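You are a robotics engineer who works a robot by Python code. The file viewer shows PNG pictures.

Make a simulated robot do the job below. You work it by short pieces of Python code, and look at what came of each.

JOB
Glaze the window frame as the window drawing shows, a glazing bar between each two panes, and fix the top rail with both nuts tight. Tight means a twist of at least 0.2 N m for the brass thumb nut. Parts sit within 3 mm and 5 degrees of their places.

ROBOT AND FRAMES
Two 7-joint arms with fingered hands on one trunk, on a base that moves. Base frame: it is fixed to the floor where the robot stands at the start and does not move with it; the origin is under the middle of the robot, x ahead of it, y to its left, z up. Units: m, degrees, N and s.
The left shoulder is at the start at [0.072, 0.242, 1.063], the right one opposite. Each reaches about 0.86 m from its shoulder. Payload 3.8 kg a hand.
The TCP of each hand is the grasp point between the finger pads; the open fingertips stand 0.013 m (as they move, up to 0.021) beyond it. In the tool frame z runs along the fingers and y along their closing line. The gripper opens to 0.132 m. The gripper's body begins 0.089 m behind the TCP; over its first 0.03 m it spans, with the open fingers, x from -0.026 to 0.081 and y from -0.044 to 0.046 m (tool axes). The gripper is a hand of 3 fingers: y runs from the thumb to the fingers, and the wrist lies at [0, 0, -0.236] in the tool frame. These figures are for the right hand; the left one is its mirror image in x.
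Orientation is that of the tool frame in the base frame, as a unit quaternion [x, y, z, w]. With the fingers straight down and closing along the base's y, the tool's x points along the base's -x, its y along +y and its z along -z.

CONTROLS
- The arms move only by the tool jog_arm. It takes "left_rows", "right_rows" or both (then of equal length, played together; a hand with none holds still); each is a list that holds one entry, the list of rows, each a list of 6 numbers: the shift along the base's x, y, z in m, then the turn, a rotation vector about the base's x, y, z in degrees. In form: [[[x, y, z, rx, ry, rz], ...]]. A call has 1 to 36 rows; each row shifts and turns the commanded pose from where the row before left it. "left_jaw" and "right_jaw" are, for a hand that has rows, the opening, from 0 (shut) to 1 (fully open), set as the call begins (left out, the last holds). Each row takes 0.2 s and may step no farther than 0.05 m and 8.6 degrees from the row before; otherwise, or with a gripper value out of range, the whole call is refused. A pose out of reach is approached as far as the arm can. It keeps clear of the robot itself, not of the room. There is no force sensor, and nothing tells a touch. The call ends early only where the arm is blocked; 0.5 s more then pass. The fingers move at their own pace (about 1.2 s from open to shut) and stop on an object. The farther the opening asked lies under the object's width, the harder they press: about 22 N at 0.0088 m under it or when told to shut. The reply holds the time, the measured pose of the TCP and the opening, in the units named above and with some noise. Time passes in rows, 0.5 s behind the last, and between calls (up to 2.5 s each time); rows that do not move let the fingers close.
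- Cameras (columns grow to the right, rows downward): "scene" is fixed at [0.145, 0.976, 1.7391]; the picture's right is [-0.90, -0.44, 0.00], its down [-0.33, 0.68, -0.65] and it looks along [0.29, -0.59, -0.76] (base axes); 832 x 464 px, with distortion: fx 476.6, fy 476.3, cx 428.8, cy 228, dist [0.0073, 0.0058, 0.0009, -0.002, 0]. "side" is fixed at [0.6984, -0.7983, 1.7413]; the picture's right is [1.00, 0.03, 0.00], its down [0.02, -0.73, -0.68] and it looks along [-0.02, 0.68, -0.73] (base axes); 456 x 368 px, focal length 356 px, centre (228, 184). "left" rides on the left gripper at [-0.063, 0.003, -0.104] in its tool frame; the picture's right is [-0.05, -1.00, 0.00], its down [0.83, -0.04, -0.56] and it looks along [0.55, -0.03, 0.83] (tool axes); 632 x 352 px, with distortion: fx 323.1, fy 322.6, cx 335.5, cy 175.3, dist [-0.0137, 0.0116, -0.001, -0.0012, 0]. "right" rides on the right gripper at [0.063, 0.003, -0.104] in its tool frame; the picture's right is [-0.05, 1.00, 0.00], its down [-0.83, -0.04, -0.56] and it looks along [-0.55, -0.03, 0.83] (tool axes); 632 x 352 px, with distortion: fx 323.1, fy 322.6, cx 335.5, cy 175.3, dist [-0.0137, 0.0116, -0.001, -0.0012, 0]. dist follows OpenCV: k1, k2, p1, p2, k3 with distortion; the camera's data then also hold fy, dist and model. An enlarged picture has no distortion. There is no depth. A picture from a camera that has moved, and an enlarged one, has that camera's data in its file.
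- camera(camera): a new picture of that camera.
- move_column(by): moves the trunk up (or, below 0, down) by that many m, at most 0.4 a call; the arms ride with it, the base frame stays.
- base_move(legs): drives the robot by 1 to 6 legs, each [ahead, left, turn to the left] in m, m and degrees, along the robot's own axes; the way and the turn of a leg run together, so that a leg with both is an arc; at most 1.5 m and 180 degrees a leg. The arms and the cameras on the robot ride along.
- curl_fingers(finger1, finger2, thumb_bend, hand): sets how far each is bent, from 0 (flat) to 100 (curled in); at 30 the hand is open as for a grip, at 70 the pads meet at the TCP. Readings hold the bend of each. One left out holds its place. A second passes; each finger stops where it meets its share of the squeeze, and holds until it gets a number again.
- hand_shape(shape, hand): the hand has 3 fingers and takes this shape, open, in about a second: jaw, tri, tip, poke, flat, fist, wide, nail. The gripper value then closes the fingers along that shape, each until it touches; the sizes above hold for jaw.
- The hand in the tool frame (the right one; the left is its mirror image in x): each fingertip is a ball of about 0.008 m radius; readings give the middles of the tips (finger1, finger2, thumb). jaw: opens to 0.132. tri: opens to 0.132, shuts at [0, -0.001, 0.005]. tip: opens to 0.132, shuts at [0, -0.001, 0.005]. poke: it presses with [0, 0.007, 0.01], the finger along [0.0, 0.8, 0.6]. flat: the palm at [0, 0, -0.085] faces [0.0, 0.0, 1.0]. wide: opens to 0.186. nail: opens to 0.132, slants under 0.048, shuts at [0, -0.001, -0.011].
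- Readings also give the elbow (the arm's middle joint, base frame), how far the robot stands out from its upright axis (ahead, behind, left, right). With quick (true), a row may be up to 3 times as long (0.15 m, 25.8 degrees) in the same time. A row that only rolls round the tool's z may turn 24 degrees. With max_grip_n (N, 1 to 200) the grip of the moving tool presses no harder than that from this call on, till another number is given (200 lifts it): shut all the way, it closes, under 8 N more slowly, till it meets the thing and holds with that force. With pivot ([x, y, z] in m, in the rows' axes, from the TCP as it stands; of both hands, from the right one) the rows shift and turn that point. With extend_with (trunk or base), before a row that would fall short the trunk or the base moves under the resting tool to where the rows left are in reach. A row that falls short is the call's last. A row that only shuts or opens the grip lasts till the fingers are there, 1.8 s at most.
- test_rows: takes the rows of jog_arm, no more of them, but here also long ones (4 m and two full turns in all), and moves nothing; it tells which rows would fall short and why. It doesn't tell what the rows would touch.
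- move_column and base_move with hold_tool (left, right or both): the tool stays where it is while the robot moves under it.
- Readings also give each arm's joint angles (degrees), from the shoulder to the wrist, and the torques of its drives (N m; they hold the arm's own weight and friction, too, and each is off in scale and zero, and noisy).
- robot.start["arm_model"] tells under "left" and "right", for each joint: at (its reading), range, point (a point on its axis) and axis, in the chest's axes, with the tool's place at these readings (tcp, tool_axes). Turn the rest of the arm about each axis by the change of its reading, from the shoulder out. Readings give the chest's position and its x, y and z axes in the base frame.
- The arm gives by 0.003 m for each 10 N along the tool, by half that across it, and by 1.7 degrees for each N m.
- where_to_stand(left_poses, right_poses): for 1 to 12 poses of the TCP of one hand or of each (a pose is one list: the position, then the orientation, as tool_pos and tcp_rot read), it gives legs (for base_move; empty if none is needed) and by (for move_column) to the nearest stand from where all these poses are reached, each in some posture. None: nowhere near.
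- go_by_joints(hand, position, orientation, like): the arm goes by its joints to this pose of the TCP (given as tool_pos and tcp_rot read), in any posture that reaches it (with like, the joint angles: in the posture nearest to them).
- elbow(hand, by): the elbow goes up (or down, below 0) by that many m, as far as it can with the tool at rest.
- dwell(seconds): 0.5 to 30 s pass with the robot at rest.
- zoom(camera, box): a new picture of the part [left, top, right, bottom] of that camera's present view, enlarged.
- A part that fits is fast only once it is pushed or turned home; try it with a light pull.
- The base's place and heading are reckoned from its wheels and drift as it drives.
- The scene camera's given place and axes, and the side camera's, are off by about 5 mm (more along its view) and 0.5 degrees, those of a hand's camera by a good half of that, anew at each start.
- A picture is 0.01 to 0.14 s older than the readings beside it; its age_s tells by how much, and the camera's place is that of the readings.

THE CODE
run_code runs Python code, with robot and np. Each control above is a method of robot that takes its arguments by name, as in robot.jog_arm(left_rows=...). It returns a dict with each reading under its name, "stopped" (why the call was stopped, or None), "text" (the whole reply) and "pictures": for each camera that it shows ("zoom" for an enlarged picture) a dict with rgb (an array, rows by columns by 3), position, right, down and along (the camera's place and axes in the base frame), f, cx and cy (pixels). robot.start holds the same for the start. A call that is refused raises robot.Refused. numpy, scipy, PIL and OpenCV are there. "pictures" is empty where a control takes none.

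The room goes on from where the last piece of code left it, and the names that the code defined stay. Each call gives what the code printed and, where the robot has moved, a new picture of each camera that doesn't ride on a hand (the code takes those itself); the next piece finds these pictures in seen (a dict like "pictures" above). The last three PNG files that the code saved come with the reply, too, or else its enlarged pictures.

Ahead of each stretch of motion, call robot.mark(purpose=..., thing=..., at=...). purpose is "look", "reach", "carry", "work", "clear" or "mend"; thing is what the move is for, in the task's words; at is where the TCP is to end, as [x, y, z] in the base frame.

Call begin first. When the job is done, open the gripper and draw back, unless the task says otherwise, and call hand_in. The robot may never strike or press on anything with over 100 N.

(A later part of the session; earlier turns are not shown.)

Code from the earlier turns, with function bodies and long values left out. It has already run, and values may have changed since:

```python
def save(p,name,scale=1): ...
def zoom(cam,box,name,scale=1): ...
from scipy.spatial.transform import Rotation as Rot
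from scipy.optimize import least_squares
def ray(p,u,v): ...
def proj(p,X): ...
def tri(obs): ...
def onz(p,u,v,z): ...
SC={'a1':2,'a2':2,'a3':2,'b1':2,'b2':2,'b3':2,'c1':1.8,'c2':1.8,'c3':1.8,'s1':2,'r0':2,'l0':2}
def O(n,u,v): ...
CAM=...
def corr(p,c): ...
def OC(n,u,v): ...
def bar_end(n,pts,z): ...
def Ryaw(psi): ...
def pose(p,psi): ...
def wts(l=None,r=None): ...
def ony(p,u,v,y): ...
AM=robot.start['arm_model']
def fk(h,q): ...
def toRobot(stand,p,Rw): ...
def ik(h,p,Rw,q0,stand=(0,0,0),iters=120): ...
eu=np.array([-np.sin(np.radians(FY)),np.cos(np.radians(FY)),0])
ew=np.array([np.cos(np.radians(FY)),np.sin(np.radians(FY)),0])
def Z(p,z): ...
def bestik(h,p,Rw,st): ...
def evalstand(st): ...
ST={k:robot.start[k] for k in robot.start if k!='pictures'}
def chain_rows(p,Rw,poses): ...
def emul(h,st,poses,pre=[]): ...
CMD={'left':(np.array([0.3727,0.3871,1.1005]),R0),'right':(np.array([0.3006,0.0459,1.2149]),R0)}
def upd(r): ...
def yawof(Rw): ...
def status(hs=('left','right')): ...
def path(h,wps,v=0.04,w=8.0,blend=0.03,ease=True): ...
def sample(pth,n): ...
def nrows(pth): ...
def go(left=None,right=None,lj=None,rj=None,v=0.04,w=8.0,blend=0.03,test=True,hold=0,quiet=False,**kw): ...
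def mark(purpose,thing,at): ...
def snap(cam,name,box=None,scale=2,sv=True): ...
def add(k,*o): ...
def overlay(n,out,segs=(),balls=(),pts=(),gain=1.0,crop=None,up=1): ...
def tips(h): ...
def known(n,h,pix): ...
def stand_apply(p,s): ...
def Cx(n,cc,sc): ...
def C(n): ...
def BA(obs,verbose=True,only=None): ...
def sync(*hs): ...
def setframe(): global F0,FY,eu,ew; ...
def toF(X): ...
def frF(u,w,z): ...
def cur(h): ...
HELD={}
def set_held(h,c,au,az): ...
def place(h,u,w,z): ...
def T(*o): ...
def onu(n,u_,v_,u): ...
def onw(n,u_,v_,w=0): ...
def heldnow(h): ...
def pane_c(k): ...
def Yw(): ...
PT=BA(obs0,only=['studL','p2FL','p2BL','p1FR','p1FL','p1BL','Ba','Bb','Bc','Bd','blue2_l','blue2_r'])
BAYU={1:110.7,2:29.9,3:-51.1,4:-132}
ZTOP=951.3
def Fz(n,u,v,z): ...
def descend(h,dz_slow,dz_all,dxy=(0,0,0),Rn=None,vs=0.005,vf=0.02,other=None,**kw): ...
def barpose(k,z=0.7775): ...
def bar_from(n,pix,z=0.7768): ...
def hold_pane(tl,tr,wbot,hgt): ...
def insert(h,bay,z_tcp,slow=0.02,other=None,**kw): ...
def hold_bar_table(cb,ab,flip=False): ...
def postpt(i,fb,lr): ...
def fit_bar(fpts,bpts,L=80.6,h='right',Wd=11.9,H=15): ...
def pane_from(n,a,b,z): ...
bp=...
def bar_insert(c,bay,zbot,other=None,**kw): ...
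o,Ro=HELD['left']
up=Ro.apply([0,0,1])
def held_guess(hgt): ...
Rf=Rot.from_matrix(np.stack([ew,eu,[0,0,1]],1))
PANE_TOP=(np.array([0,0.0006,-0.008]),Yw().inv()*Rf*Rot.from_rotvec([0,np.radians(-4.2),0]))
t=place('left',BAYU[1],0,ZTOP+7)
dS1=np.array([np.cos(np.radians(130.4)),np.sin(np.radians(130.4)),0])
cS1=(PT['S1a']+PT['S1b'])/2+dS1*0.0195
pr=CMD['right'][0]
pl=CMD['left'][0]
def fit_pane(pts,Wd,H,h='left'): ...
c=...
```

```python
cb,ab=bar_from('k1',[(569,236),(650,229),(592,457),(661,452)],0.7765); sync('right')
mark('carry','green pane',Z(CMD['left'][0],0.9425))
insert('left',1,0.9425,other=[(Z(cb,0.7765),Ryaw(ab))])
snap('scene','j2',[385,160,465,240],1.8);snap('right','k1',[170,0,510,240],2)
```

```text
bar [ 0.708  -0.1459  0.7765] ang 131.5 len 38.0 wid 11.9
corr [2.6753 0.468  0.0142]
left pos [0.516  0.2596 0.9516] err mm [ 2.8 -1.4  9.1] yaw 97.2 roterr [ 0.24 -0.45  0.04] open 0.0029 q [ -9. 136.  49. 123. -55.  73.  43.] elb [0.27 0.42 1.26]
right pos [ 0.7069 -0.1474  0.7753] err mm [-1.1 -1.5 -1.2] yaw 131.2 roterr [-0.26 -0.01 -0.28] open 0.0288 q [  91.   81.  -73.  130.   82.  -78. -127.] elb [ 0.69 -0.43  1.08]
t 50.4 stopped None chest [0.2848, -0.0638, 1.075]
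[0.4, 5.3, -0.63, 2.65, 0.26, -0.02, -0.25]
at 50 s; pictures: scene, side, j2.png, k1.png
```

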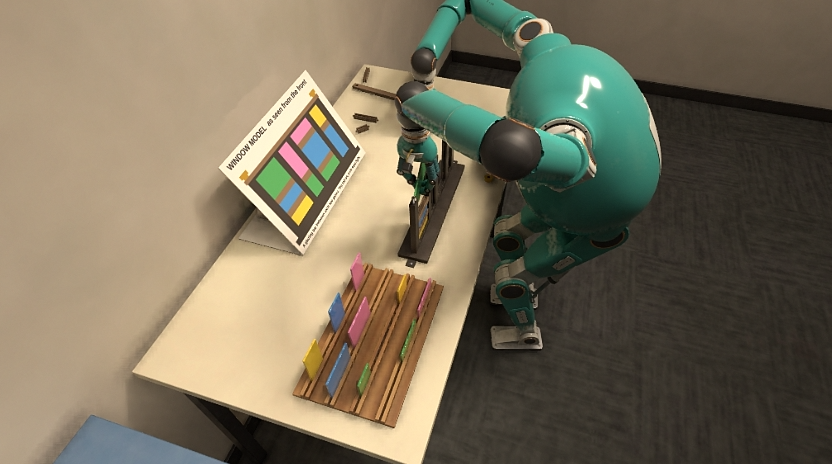

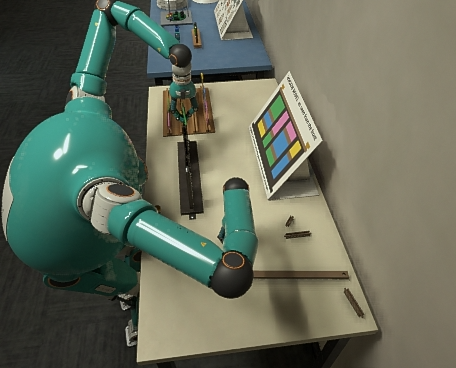

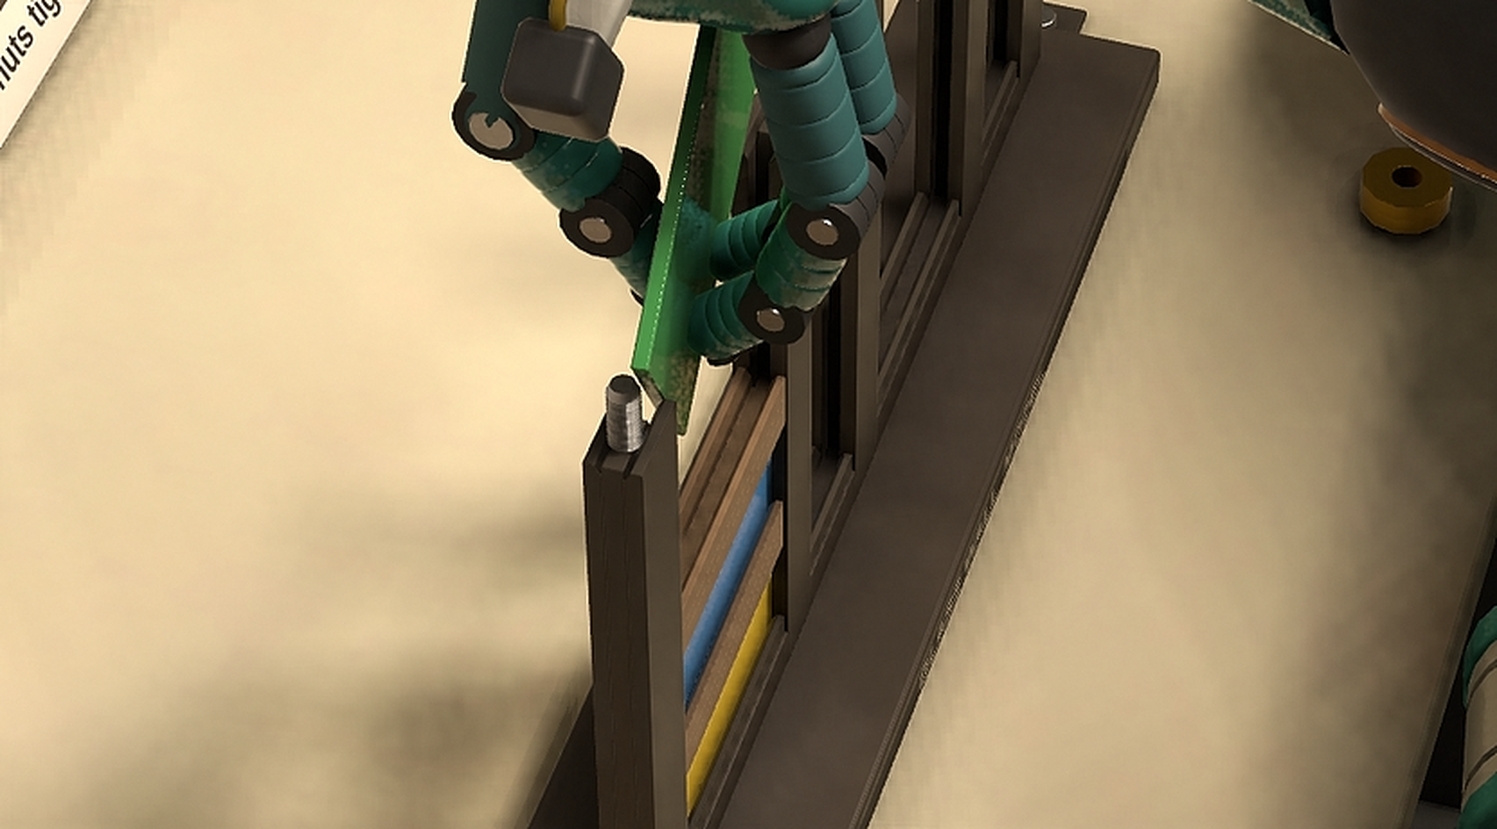

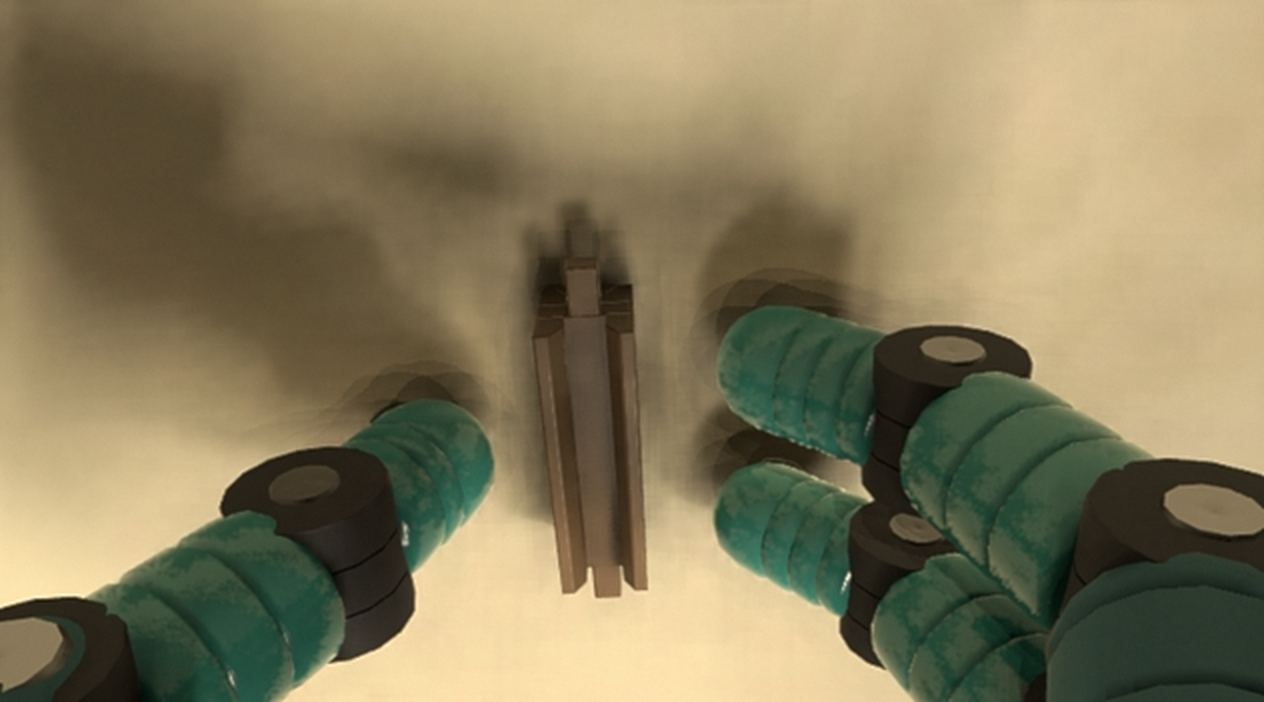

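```python
snap('left','m1');snap('scene','m2',[385,140,465,220],1.8);snap('side','m3',[155,80,215,140],2.5)
print(ST['left_fingertips'])
```

```text
[[-0.0122, 0.0087, 0.0055], [0.0122, 0.0076, 0.0048], [0.0, -0.0066, 0.0016]]
at 50 s; pictures: m1.png, m2.png, m3.png
```

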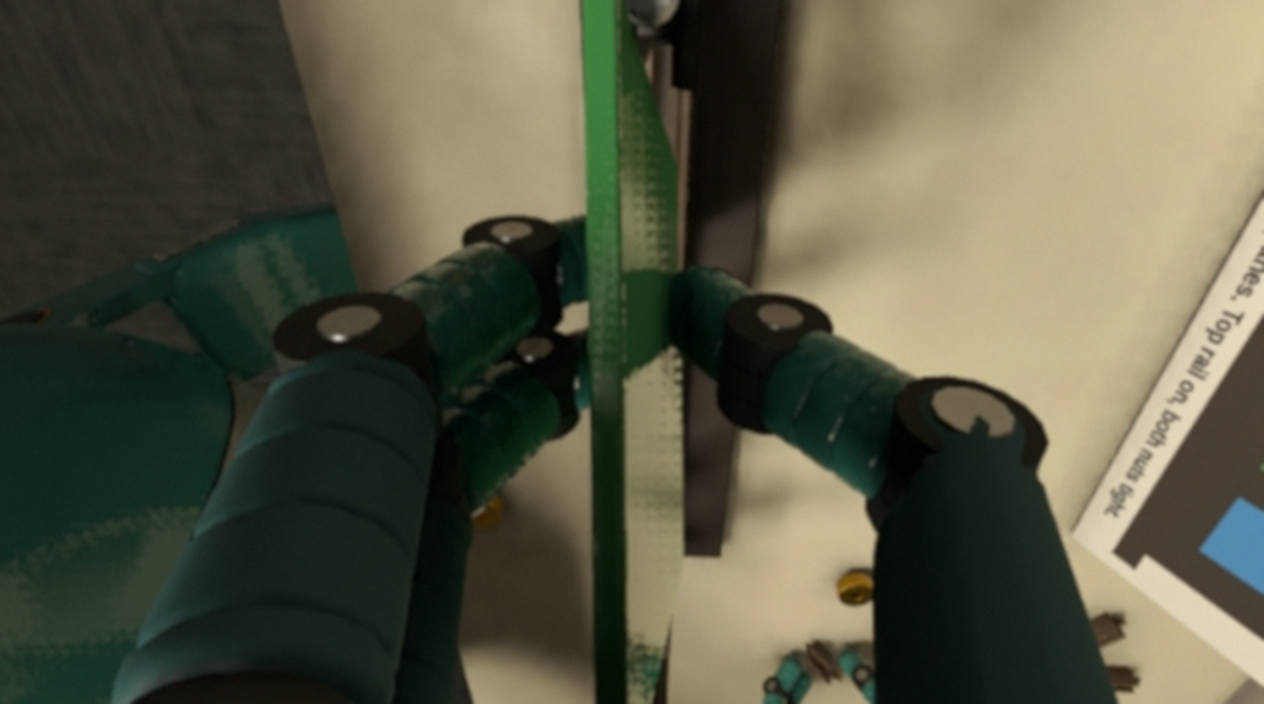

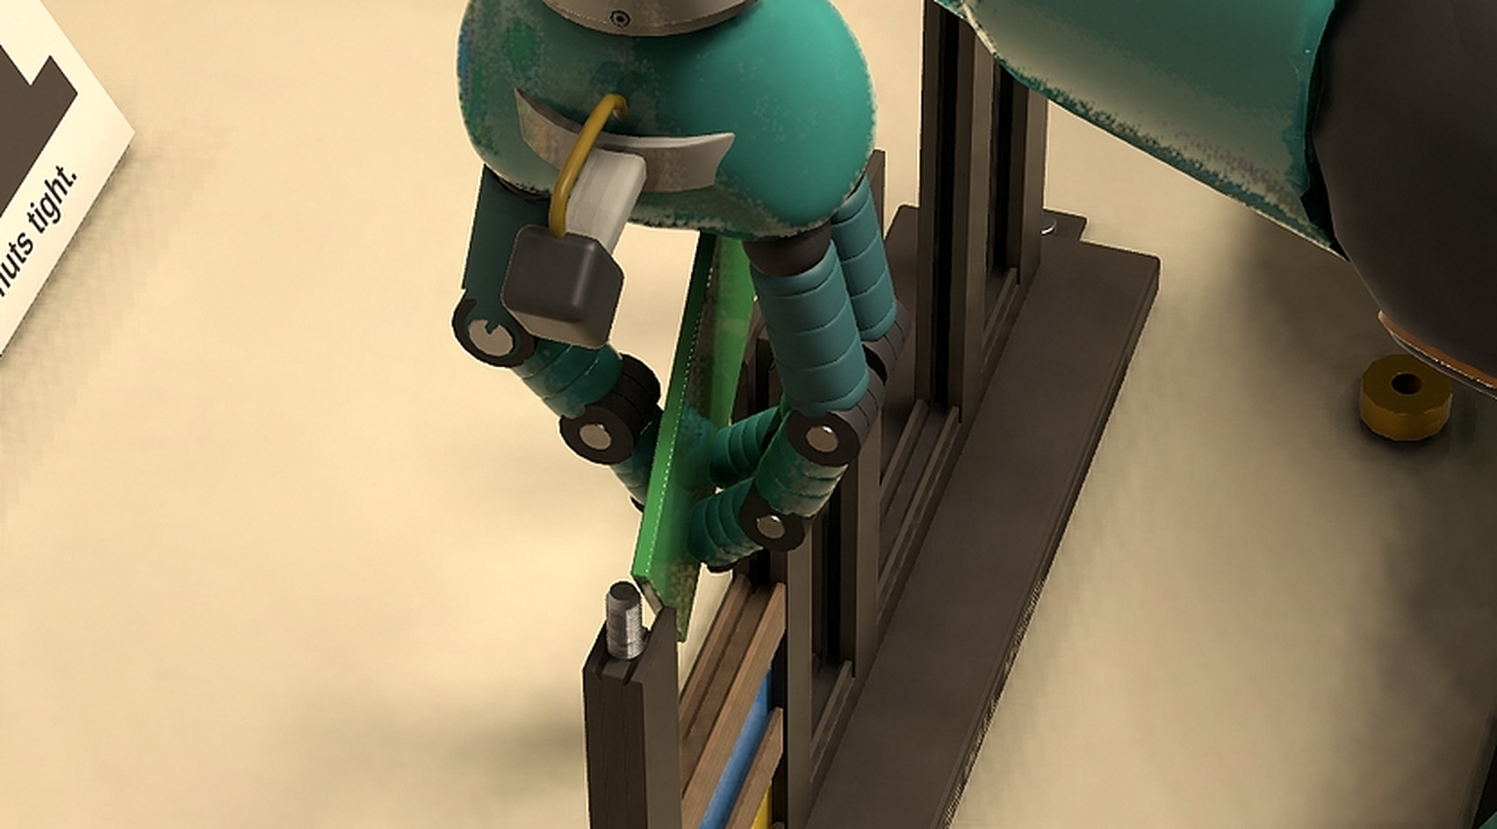

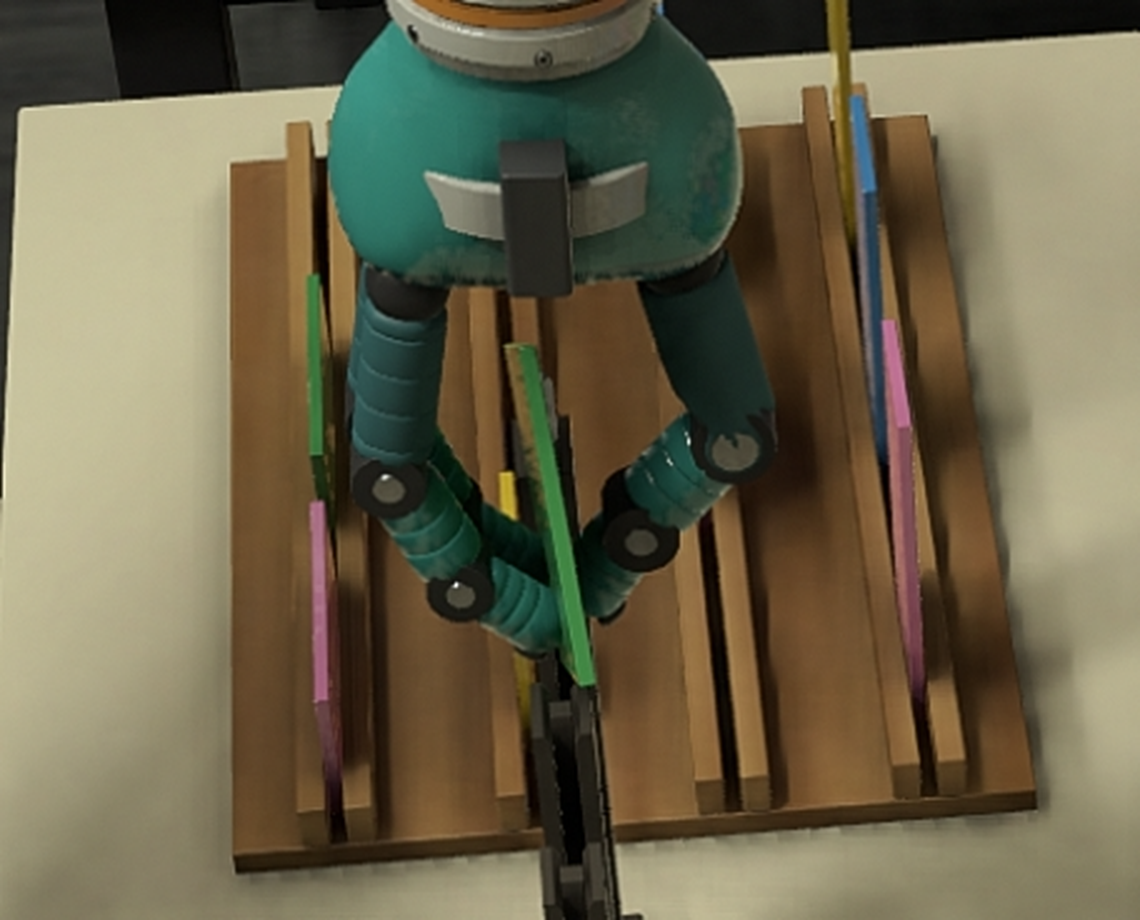

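```python
c=fit_pane([('m2',640,573,(1,1)),('m3',513,345,(1,1)),('m3',529,346,(-1,1)),('m3',586,684,(-1,0)),('m2',683,640,(1,0)),('m1',672,175,(1,0))],92,76)
def pane_corners(h,Wd,H,p=None,Rw=None):
    if p is None: p,Rw=cur(h)
    o,Ro=HELD[h]; return np.array([p+Rw.apply(o+Ro.apply(np.array([0,su*Wd/2,tp*H])/1000)) for su,tp in[(1,1),(-1,1),(-1,0),(1,0)]])
Q=pane_corners('left',92,76)
for q in Q: print(toF(q).round(1))
print(toF(cur('left')[0]))
overlay('m1','o1.png',segs=[(Q[i],Q[(i+1)%4]) for i in range(4)]); overlay('m2','o2.png',segs=[(Q[i],Q[(i+1)%4]) for i in range(4)])
```

```text
cam shift [-1.9  2.1 -0.8] rms 0.88 bottom centre [ 88.92   3.65 940.37] rot(w,u,z) [-33.47  -2.84   4.71] in tool [21.1 -2.1 11.3]
[168.8  -4.6 978.3]
[  92.4    1.2 1029.1]
[ 50.7   6.6 965.8]
[127.1   0.7 914.9]
[110.1372   2.4583 951.6   ]
at 50 s; pictures: o1.png, o2.png
```

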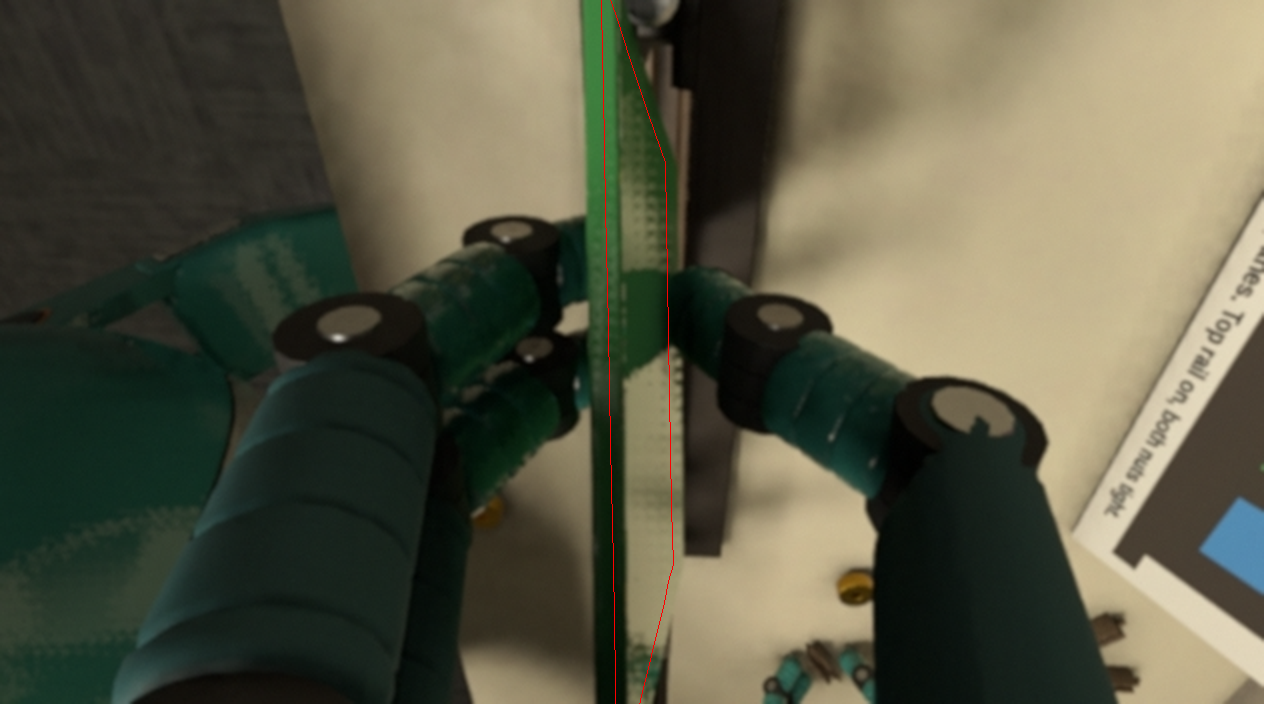

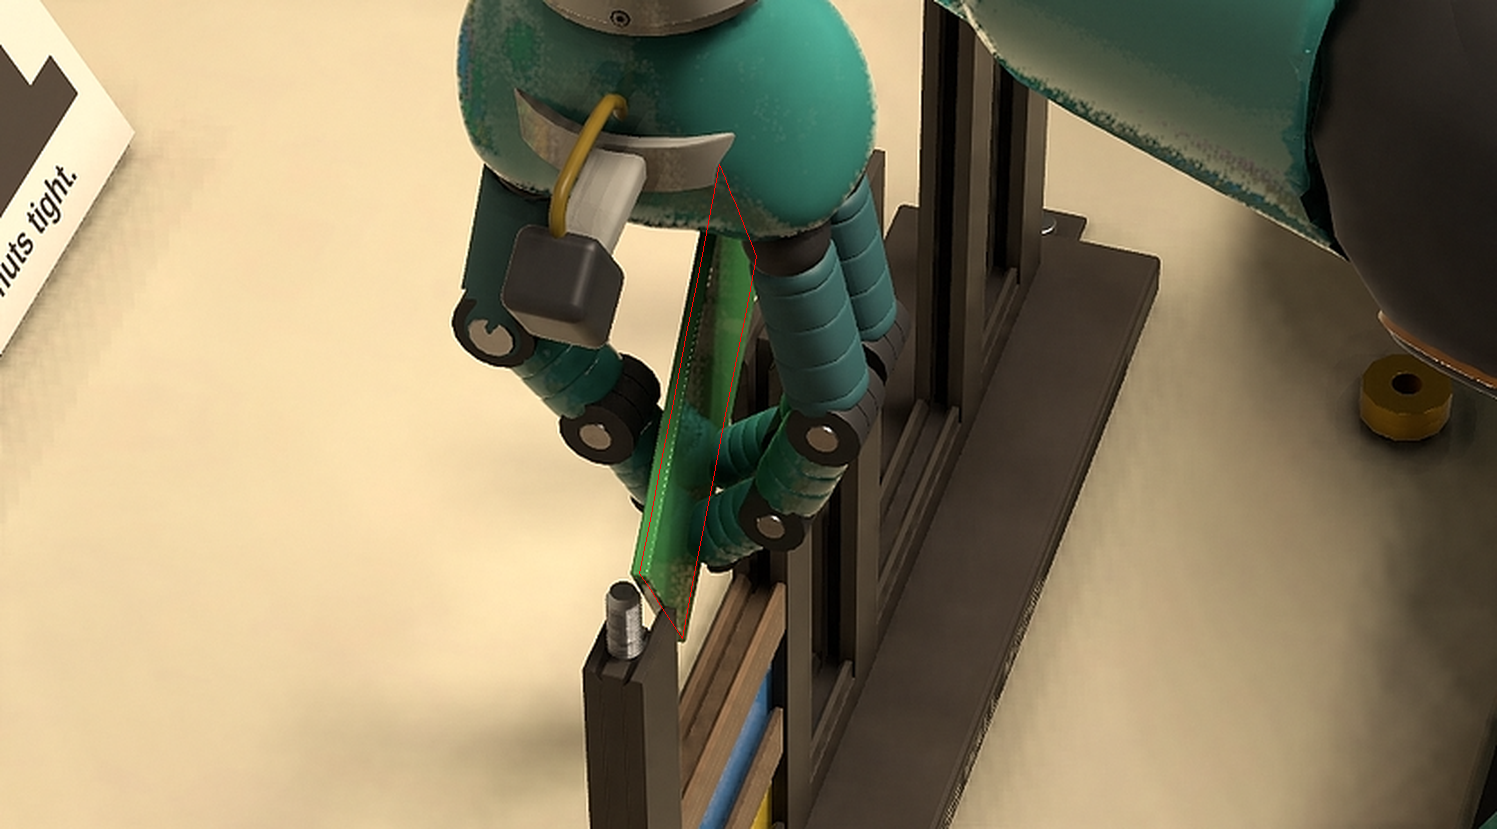

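```python
mark('mend','green pane',CMD['left'][0]+[0,0,0.06])
go(left=[(CMD['left'][0]+[0,0,0.06],CMD['left'][1])],right=[(CMD['right'][0]+[0.0008,0.0008,0],CMD['right'][1])],v=0.018,rj=0,max_grip_n=14)
snap('left','m1');snap('scene','m2',[385,130,465,210],1.8);snap('side','m3',[155,70,215,130],2.5)
```

```text
left pos [0.5129 0.2626 1.0043] err mm [-0.3  1.6  1.8] yaw 97.2 roterr [0.05 0.03 0.04] open 0.0006 q [ -3. 136.  51. 119. -49.  82.  41.] elb [0.26 0.42 1.27]
right pos [ 0.7089 -0.1463  0.7767] err mm [ 0.1 -1.2  0.2] yaw 131.2 roterr [-0.26 -0.01 -0.28] open 0.0072 q [  91.   81.  -73.  130.   83.  -78. -128.] elb [ 0.69 -0.43  1.08]
t 51.8 stopped None chest [0.2869, -0.0625, 1.0747]
at 52 s; pictures: scene, side, m1.png, m2.png, m3.png
```

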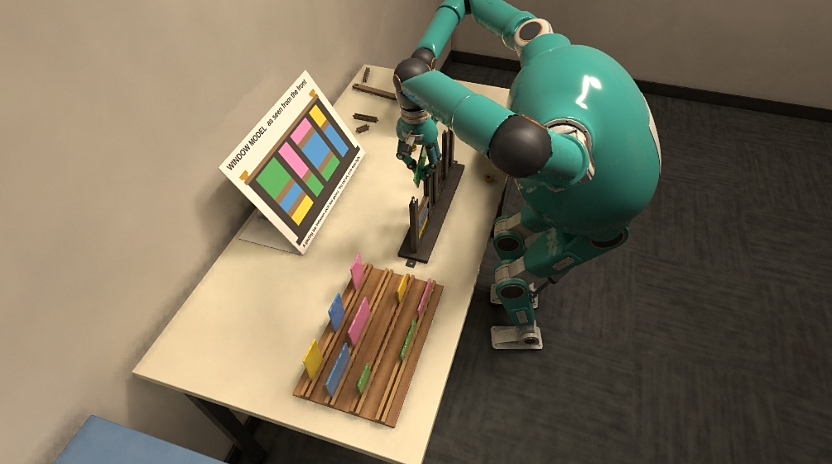

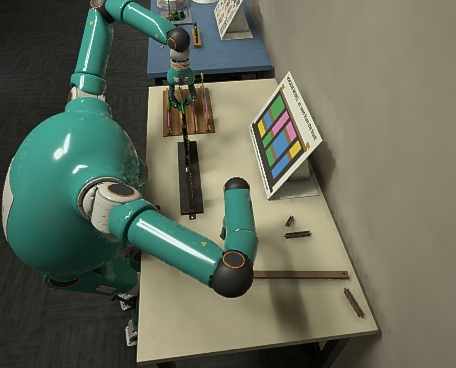

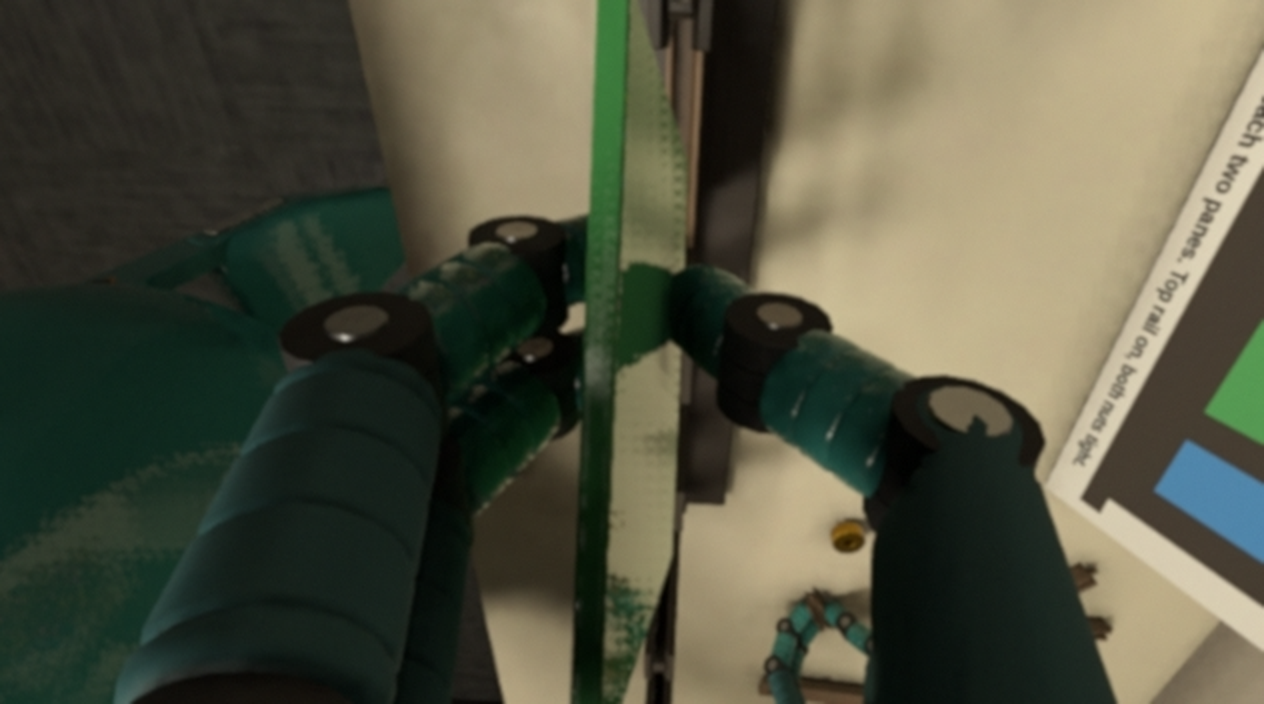

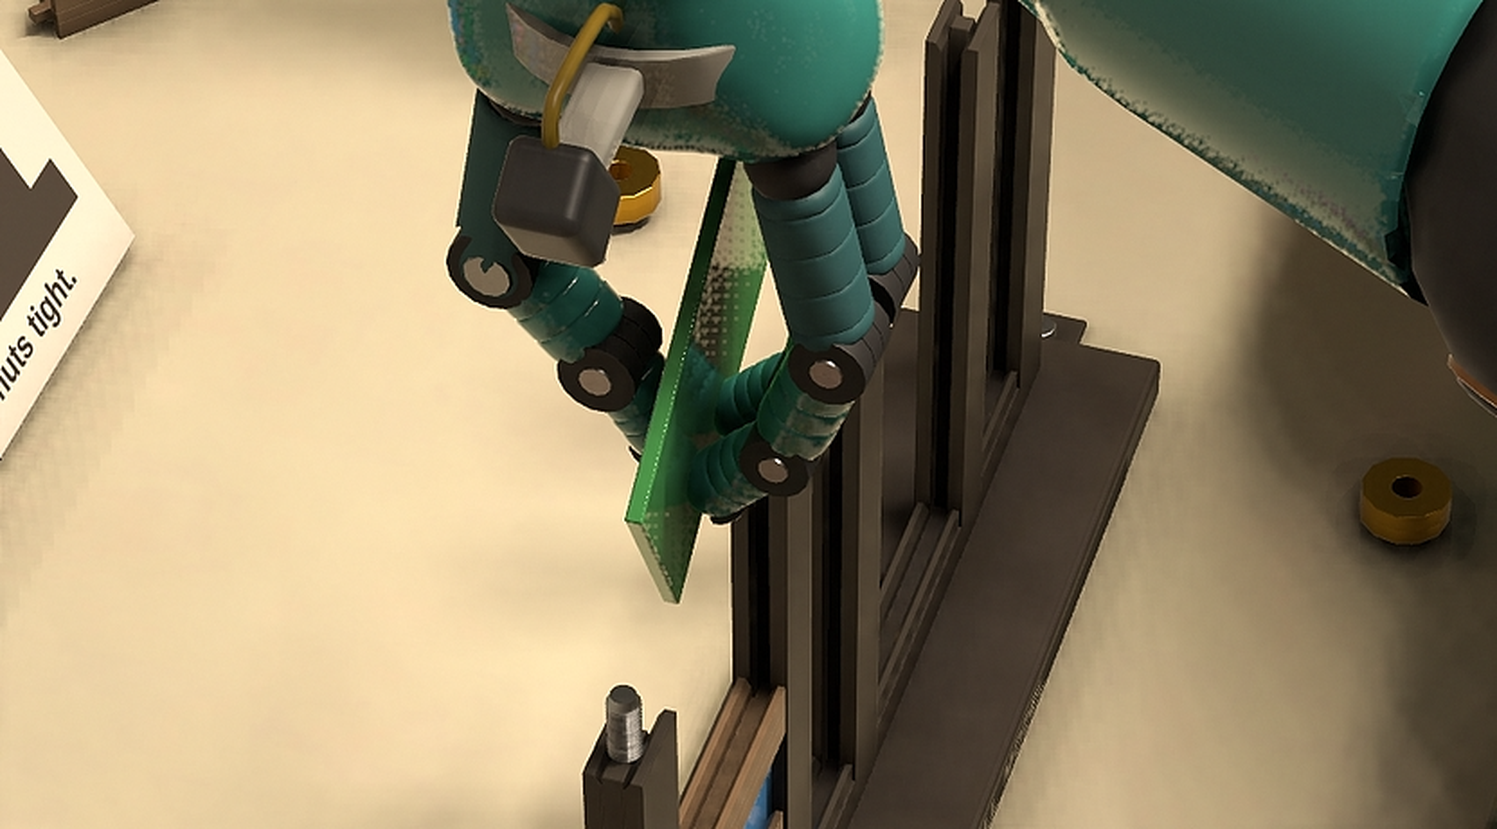

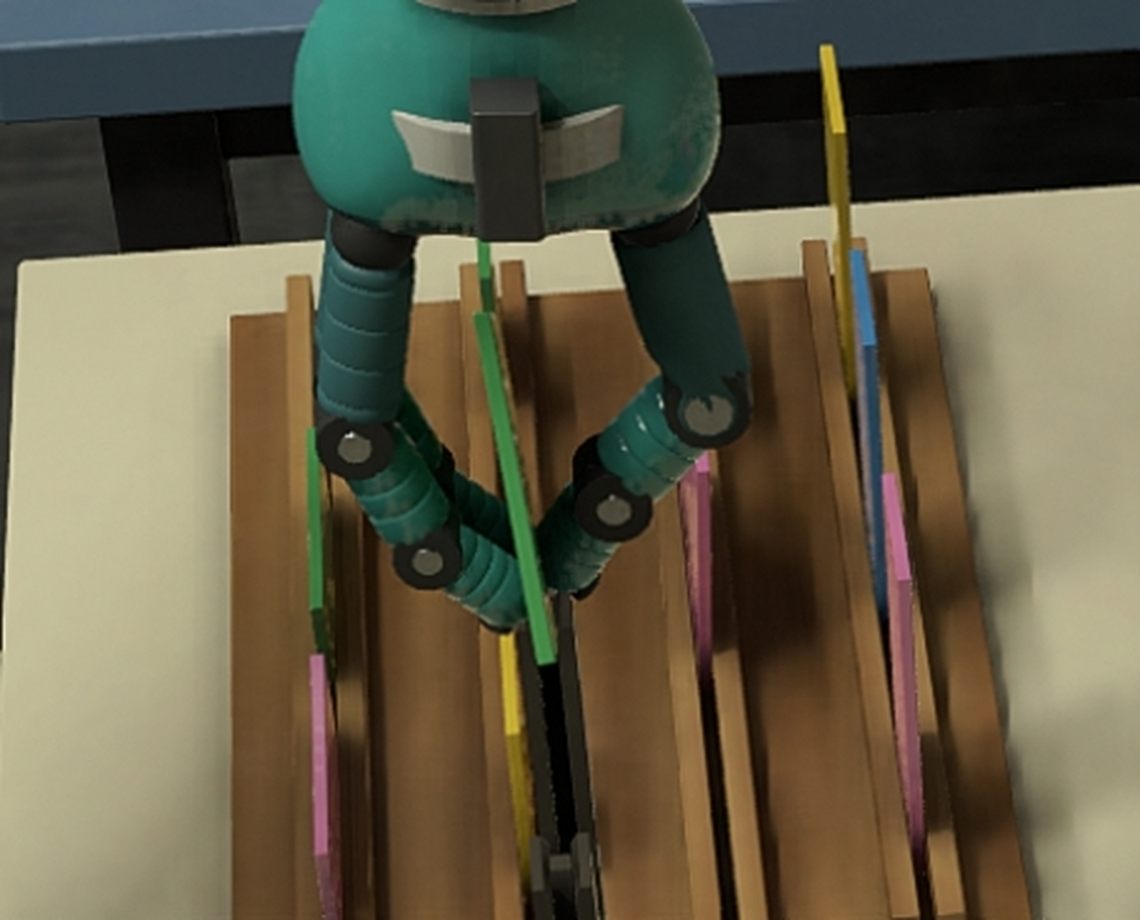

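```python
c=fit_pane([('m2',633,521,(1,1)),('m2',671,601,(1,0)),('m3',483,314,(-1,1)),('m3',546,662,(-1,0)),('m1',677,145,(1,0))],92,76)
Q=pane_corners('left',92,76)
for q in Q: print(toF(q).round(1))
overlay('m1','o1.png',segs=[(Q[i],Q[(i+1)%4]) for i in range(4)]); overlay('m2','o2.png',segs=[(Q[i],Q[(i+1)%4]) for i in range(4)])
t=place('left',BAYU[1],0,ZTOP+25); t2=place('left',BAYU[1],0,885); print(toF(t[0]))
print(robot.test_rows(left_rows=[chain_rows(*CMD['left'],[t,t2])])['text'])
STN=(0.2526,-0.083,22.1)
for tt in (t,t2):
    print(ik('left',*tt,ST['left_joint angles'],STN)); print(bestik('left',*tt,STN))
```

```text
cam shift [ 1.1 -1.4  0.4] rms 0.6 bottom centre [ 91.92   1.57 988.07] rot(w,u,z) [-32.55  -4.6    1.82] in tool [21.5 -3.  16.3]
[ 171.4   -5.2 1027.1]
[  93.9   -4.5 1076.7]
[  53.2    1.9 1012.8]
[130.7   1.2 963.3]
[ 120.2195    0.5156 1001.6834]
left hand would fall short: row 1, 2 (row 1: joint 2 at its end (1 is at the shoulder); short by 0.001 m and 7.0 degrees; another posture of the arm reaches the last pose; with extend_with the robot looks for a place from which the rows are in reach)
left fingertips at the last pose, as now bent (base frame): [[0.496, 0.285, 0.913], [0.5, 0.265, 0.9], [0.514, 0.276, 0.906]]
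(array([-24.2978, 147.    ,  73.7516, 118.2161, -64.7878, 105.777 ,  59.9033]), np.float64(0.0324926078521903), array([0.3449, 0.3874, 1.2598]))
(array([-24.2896, 147.    ,  73.7422, 118.2163, -64.7849, 105.7715,  59.9007]), np.float64(0.03250088808401733), array([0.3449, 0.3874, 1.2598]), np.float64(0.0))
(array([-40.7591, 147.    ,  76.4917, 122.8315, -76.6074, 100.6637,  68.6606]), np.float64(0.04879037595315289), array([0.368, 0.407, 1.21 ]))
(array([-40.7566, 147.    ,  76.489 , 122.8315, -76.6064, 100.6619,  68.6601]), np.float64(0.04879221949624469), array([0.3679, 0.407 , 1.21  ]), np.float64(0.0))
at 52 s; pictures: scene, side, o1.png, o2.png
```

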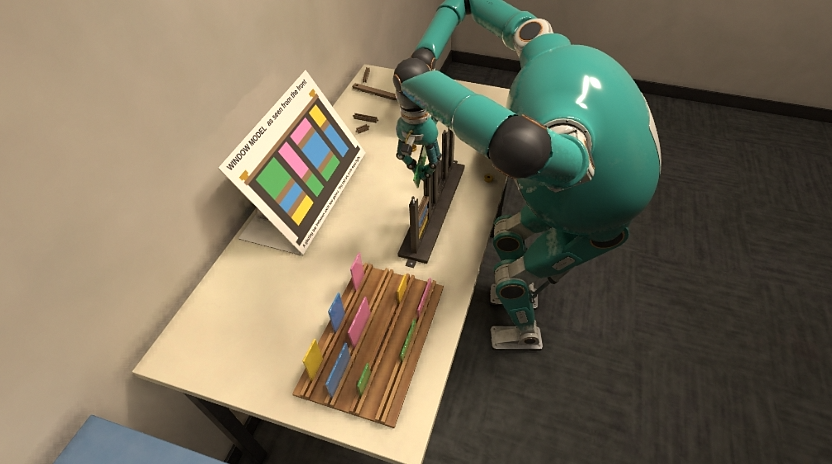

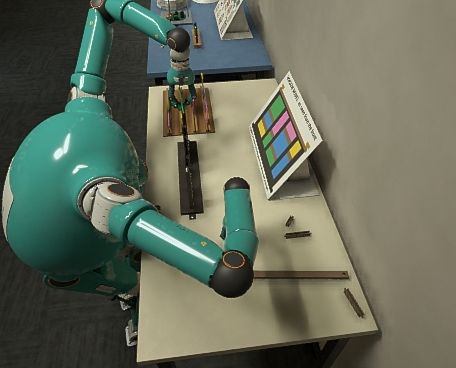

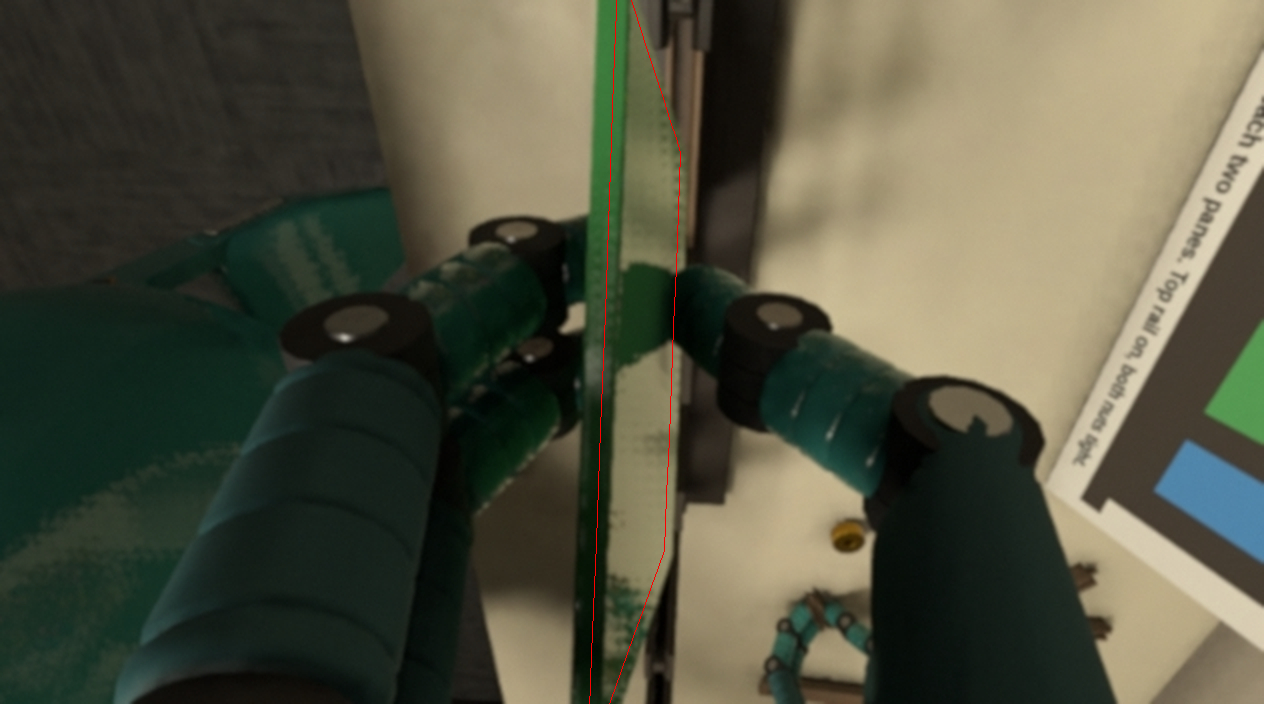

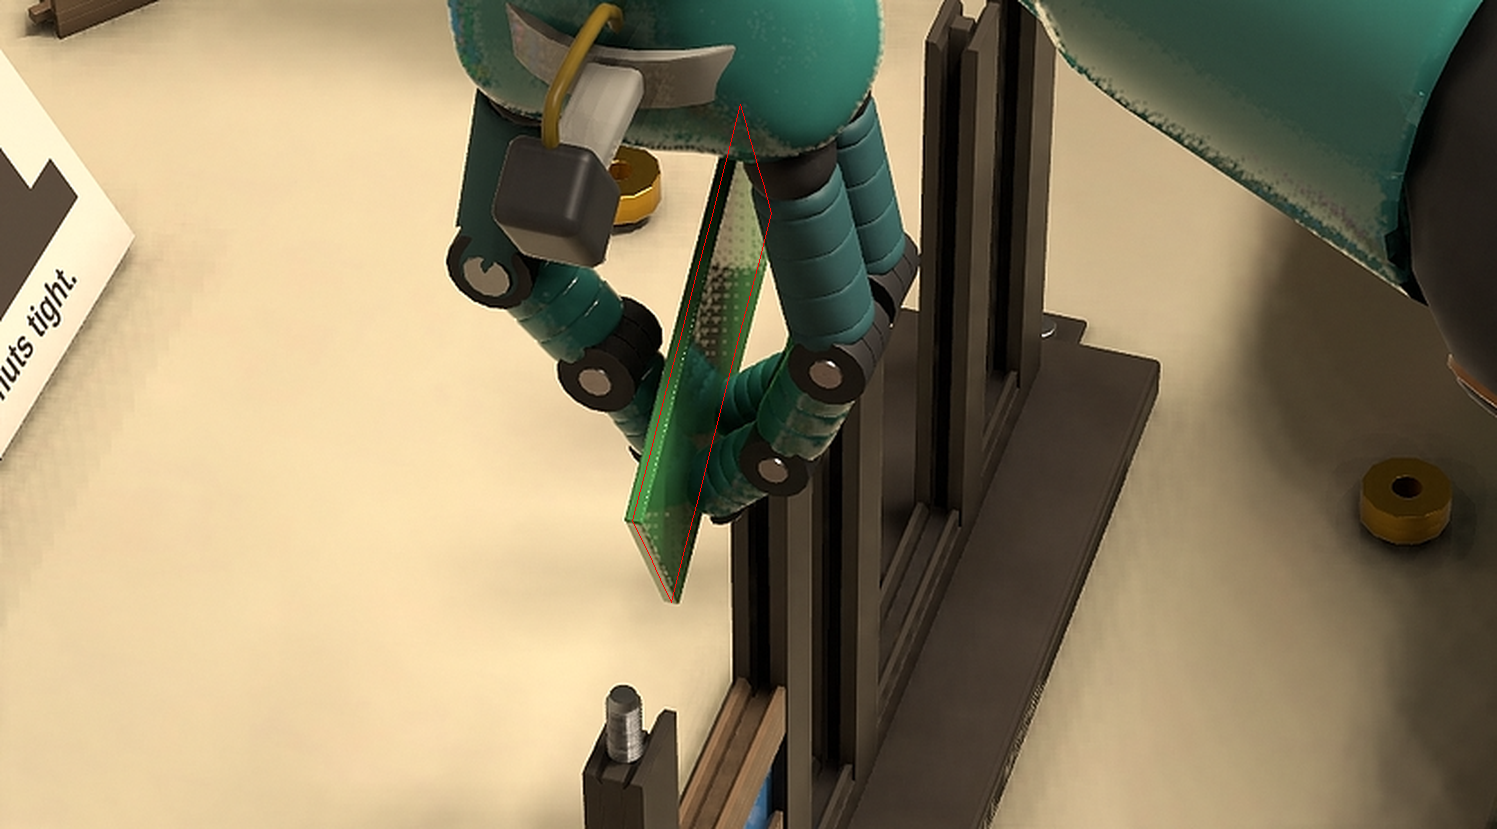

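```python
def bestik(h,p,Rw,st):
    s=1 if h=='left' else -1
    best=None; rg=np.array(AM[h]['range'])
    for q0 in ([130,55,-70,100,-70*s,90*s,0],[160,70,-70,110,-50*s,90*s,60],[90,90,-70,110,-80*s,80*s,-100],[90,90,-70,110,-80*s,80*s,100]):
        q,e,el=ik(h,p,Rw,q0,st,iters=80)
        m=np.minimum(q-rg[:,0],rg[:,1]-q).min()
        sc=(e<0.002)*1000+m-e*1000
        if best is None or sc>best[0]: best=(sc,q,e,el,m)
    return best[1:]
for tt in (t,t2): print('main',bestik('left',*tt,STN))
H0=HELD['left']; Hf=(H0[0],H0[1]*Rot.from_euler('z',180,degrees=True))
HELD['left']=Hf; f1=place('left',BAYU[1],0,ZTOP+25); f2=place('left',BAYU[1],0,905); HELD['left']=H0
mid=(CMD['left'][0]+[0,0,0.02],Rot.from_euler('z',-90,degrees=True)*CMD['left'][1])
print(robot.test_rows(left_rows=[chain_rows(*CMD['left'],[mid,f1,f2])])['text'])
for tt in (f1,f2): print('flip',ik('left',*tt,[-3,136,51,119,-49,82,-130],STN), bestik('left',*tt,STN))
```

```text
main (array([148.1385,  66.0018, -98.2328, 126.8474, -66.0216, 108.0153,  67.9829]), np.float64(3.4851561177433133e-16), array([0.3978, 0.3936, 1.262 ]), np.float64(6.98468237519819))
main (array([ 138.1045,   61.8825, -103.2959,  130.8433,  -76.7916,   99.4849,   75.1134]), np.float64(2.0803396975167302e-16), array([0.4319, 0.3955, 1.221 ]), np.float64(13.156711688853335))
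every row is in reach
left fingertips at the last pose, as now bent (base frame): [[0.519, 0.242, 0.933], [0.516, 0.263, 0.92], [0.501, 0.251, 0.926]]
flip (array([  -5.6037,  112.5867,   48.6819,  121.7787,  -40.9283,   68.7482, -154.8549]), np.float64(2.1363285794806189e-16), array([0.186 , 0.4648, 1.182 ])) (array([  85.927 ,  108.3009,  -40.788 ,  127.3604,  -43.0315,   70.3271, -151.8366]), np.float64(2.363102319821579e-16), array([0.1902, 0.4737, 1.169 ]), np.float64(16.6396304920614))
flip (array([ -13.4669,  113.2799,   43.1306,  125.8763,  -46.1883,   57.408 , -159.8778]), np.float64(1.6204547222554254e-16), array([0.1903, 0.4668, 1.1773])) (array([  78.2834,  107.9426,  -46.5727,  131.469 ,  -49.9234,   59.8385, -156.0818]), np.float64(1.5159122900830453e-16), array([0.1913, 0.4765, 1.1597]), np.float64(12.531029775780354))
at 52 s; pictures: scene, side
```

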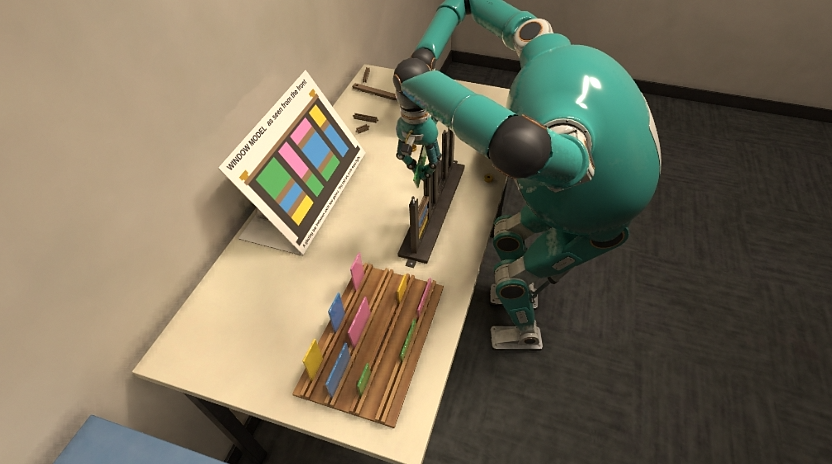

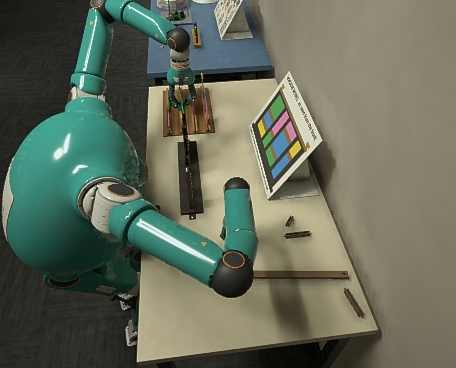

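```python
p,Rw=CMD['left']; zt=Rw.apply([0,0,1])
angs=[12,20,22,22,22,22,22,22,16]
rows=[[0,0,0]+[float(a) for a in zt*g] for g in angs]
R2=Rot.from_rotvec(np.radians(180)*zt)*Rw
HELD['left']=Hf; f1=place('left',BAYU[1],0,ZTOP+22)
CMD['left']=(p,R2); pth=path('left',[f1],v=0.02,w=7); ps=sample(pth,nrows(pth)); rows+=chain_rows(p,R2,ps); CMD['left']=(p,Rw)
print(robot.test_rows(left_rows=[rows])['text'])
mark('mend','green pane',f1[0])
r=robot.jog_arm(left_rows=[rows]); upd(r); CMD['left']=f1; status(('left',))
snap('left','m1');snap('scene','m2',[385,140,465,220],1.8);snap('side','m3',[155,75,215,135],2.5)
```

```text
every row is in reach
left fingertips at the last pose, as now bent (base frame): [[0.519, 0.242, 1.001], [0.516, 0.263, 0.989], [0.501, 0.252, 0.995]]
left pos [0.516  0.2526 0.9981] err mm [ 1.6  2.3 -0.6] yaw -81.5 roterr [-0.04 -0.25  0.06] open 0.0005 q [ -29.  112.   71.  122.  -43.   69. -154.] elb [0.18 0.47 1.18]
t 55.3 stopped None chest [0.2865, -0.0634, 1.0724]
at 55 s; pictures: scene, side, m1.png, m2.png, m3.png
```

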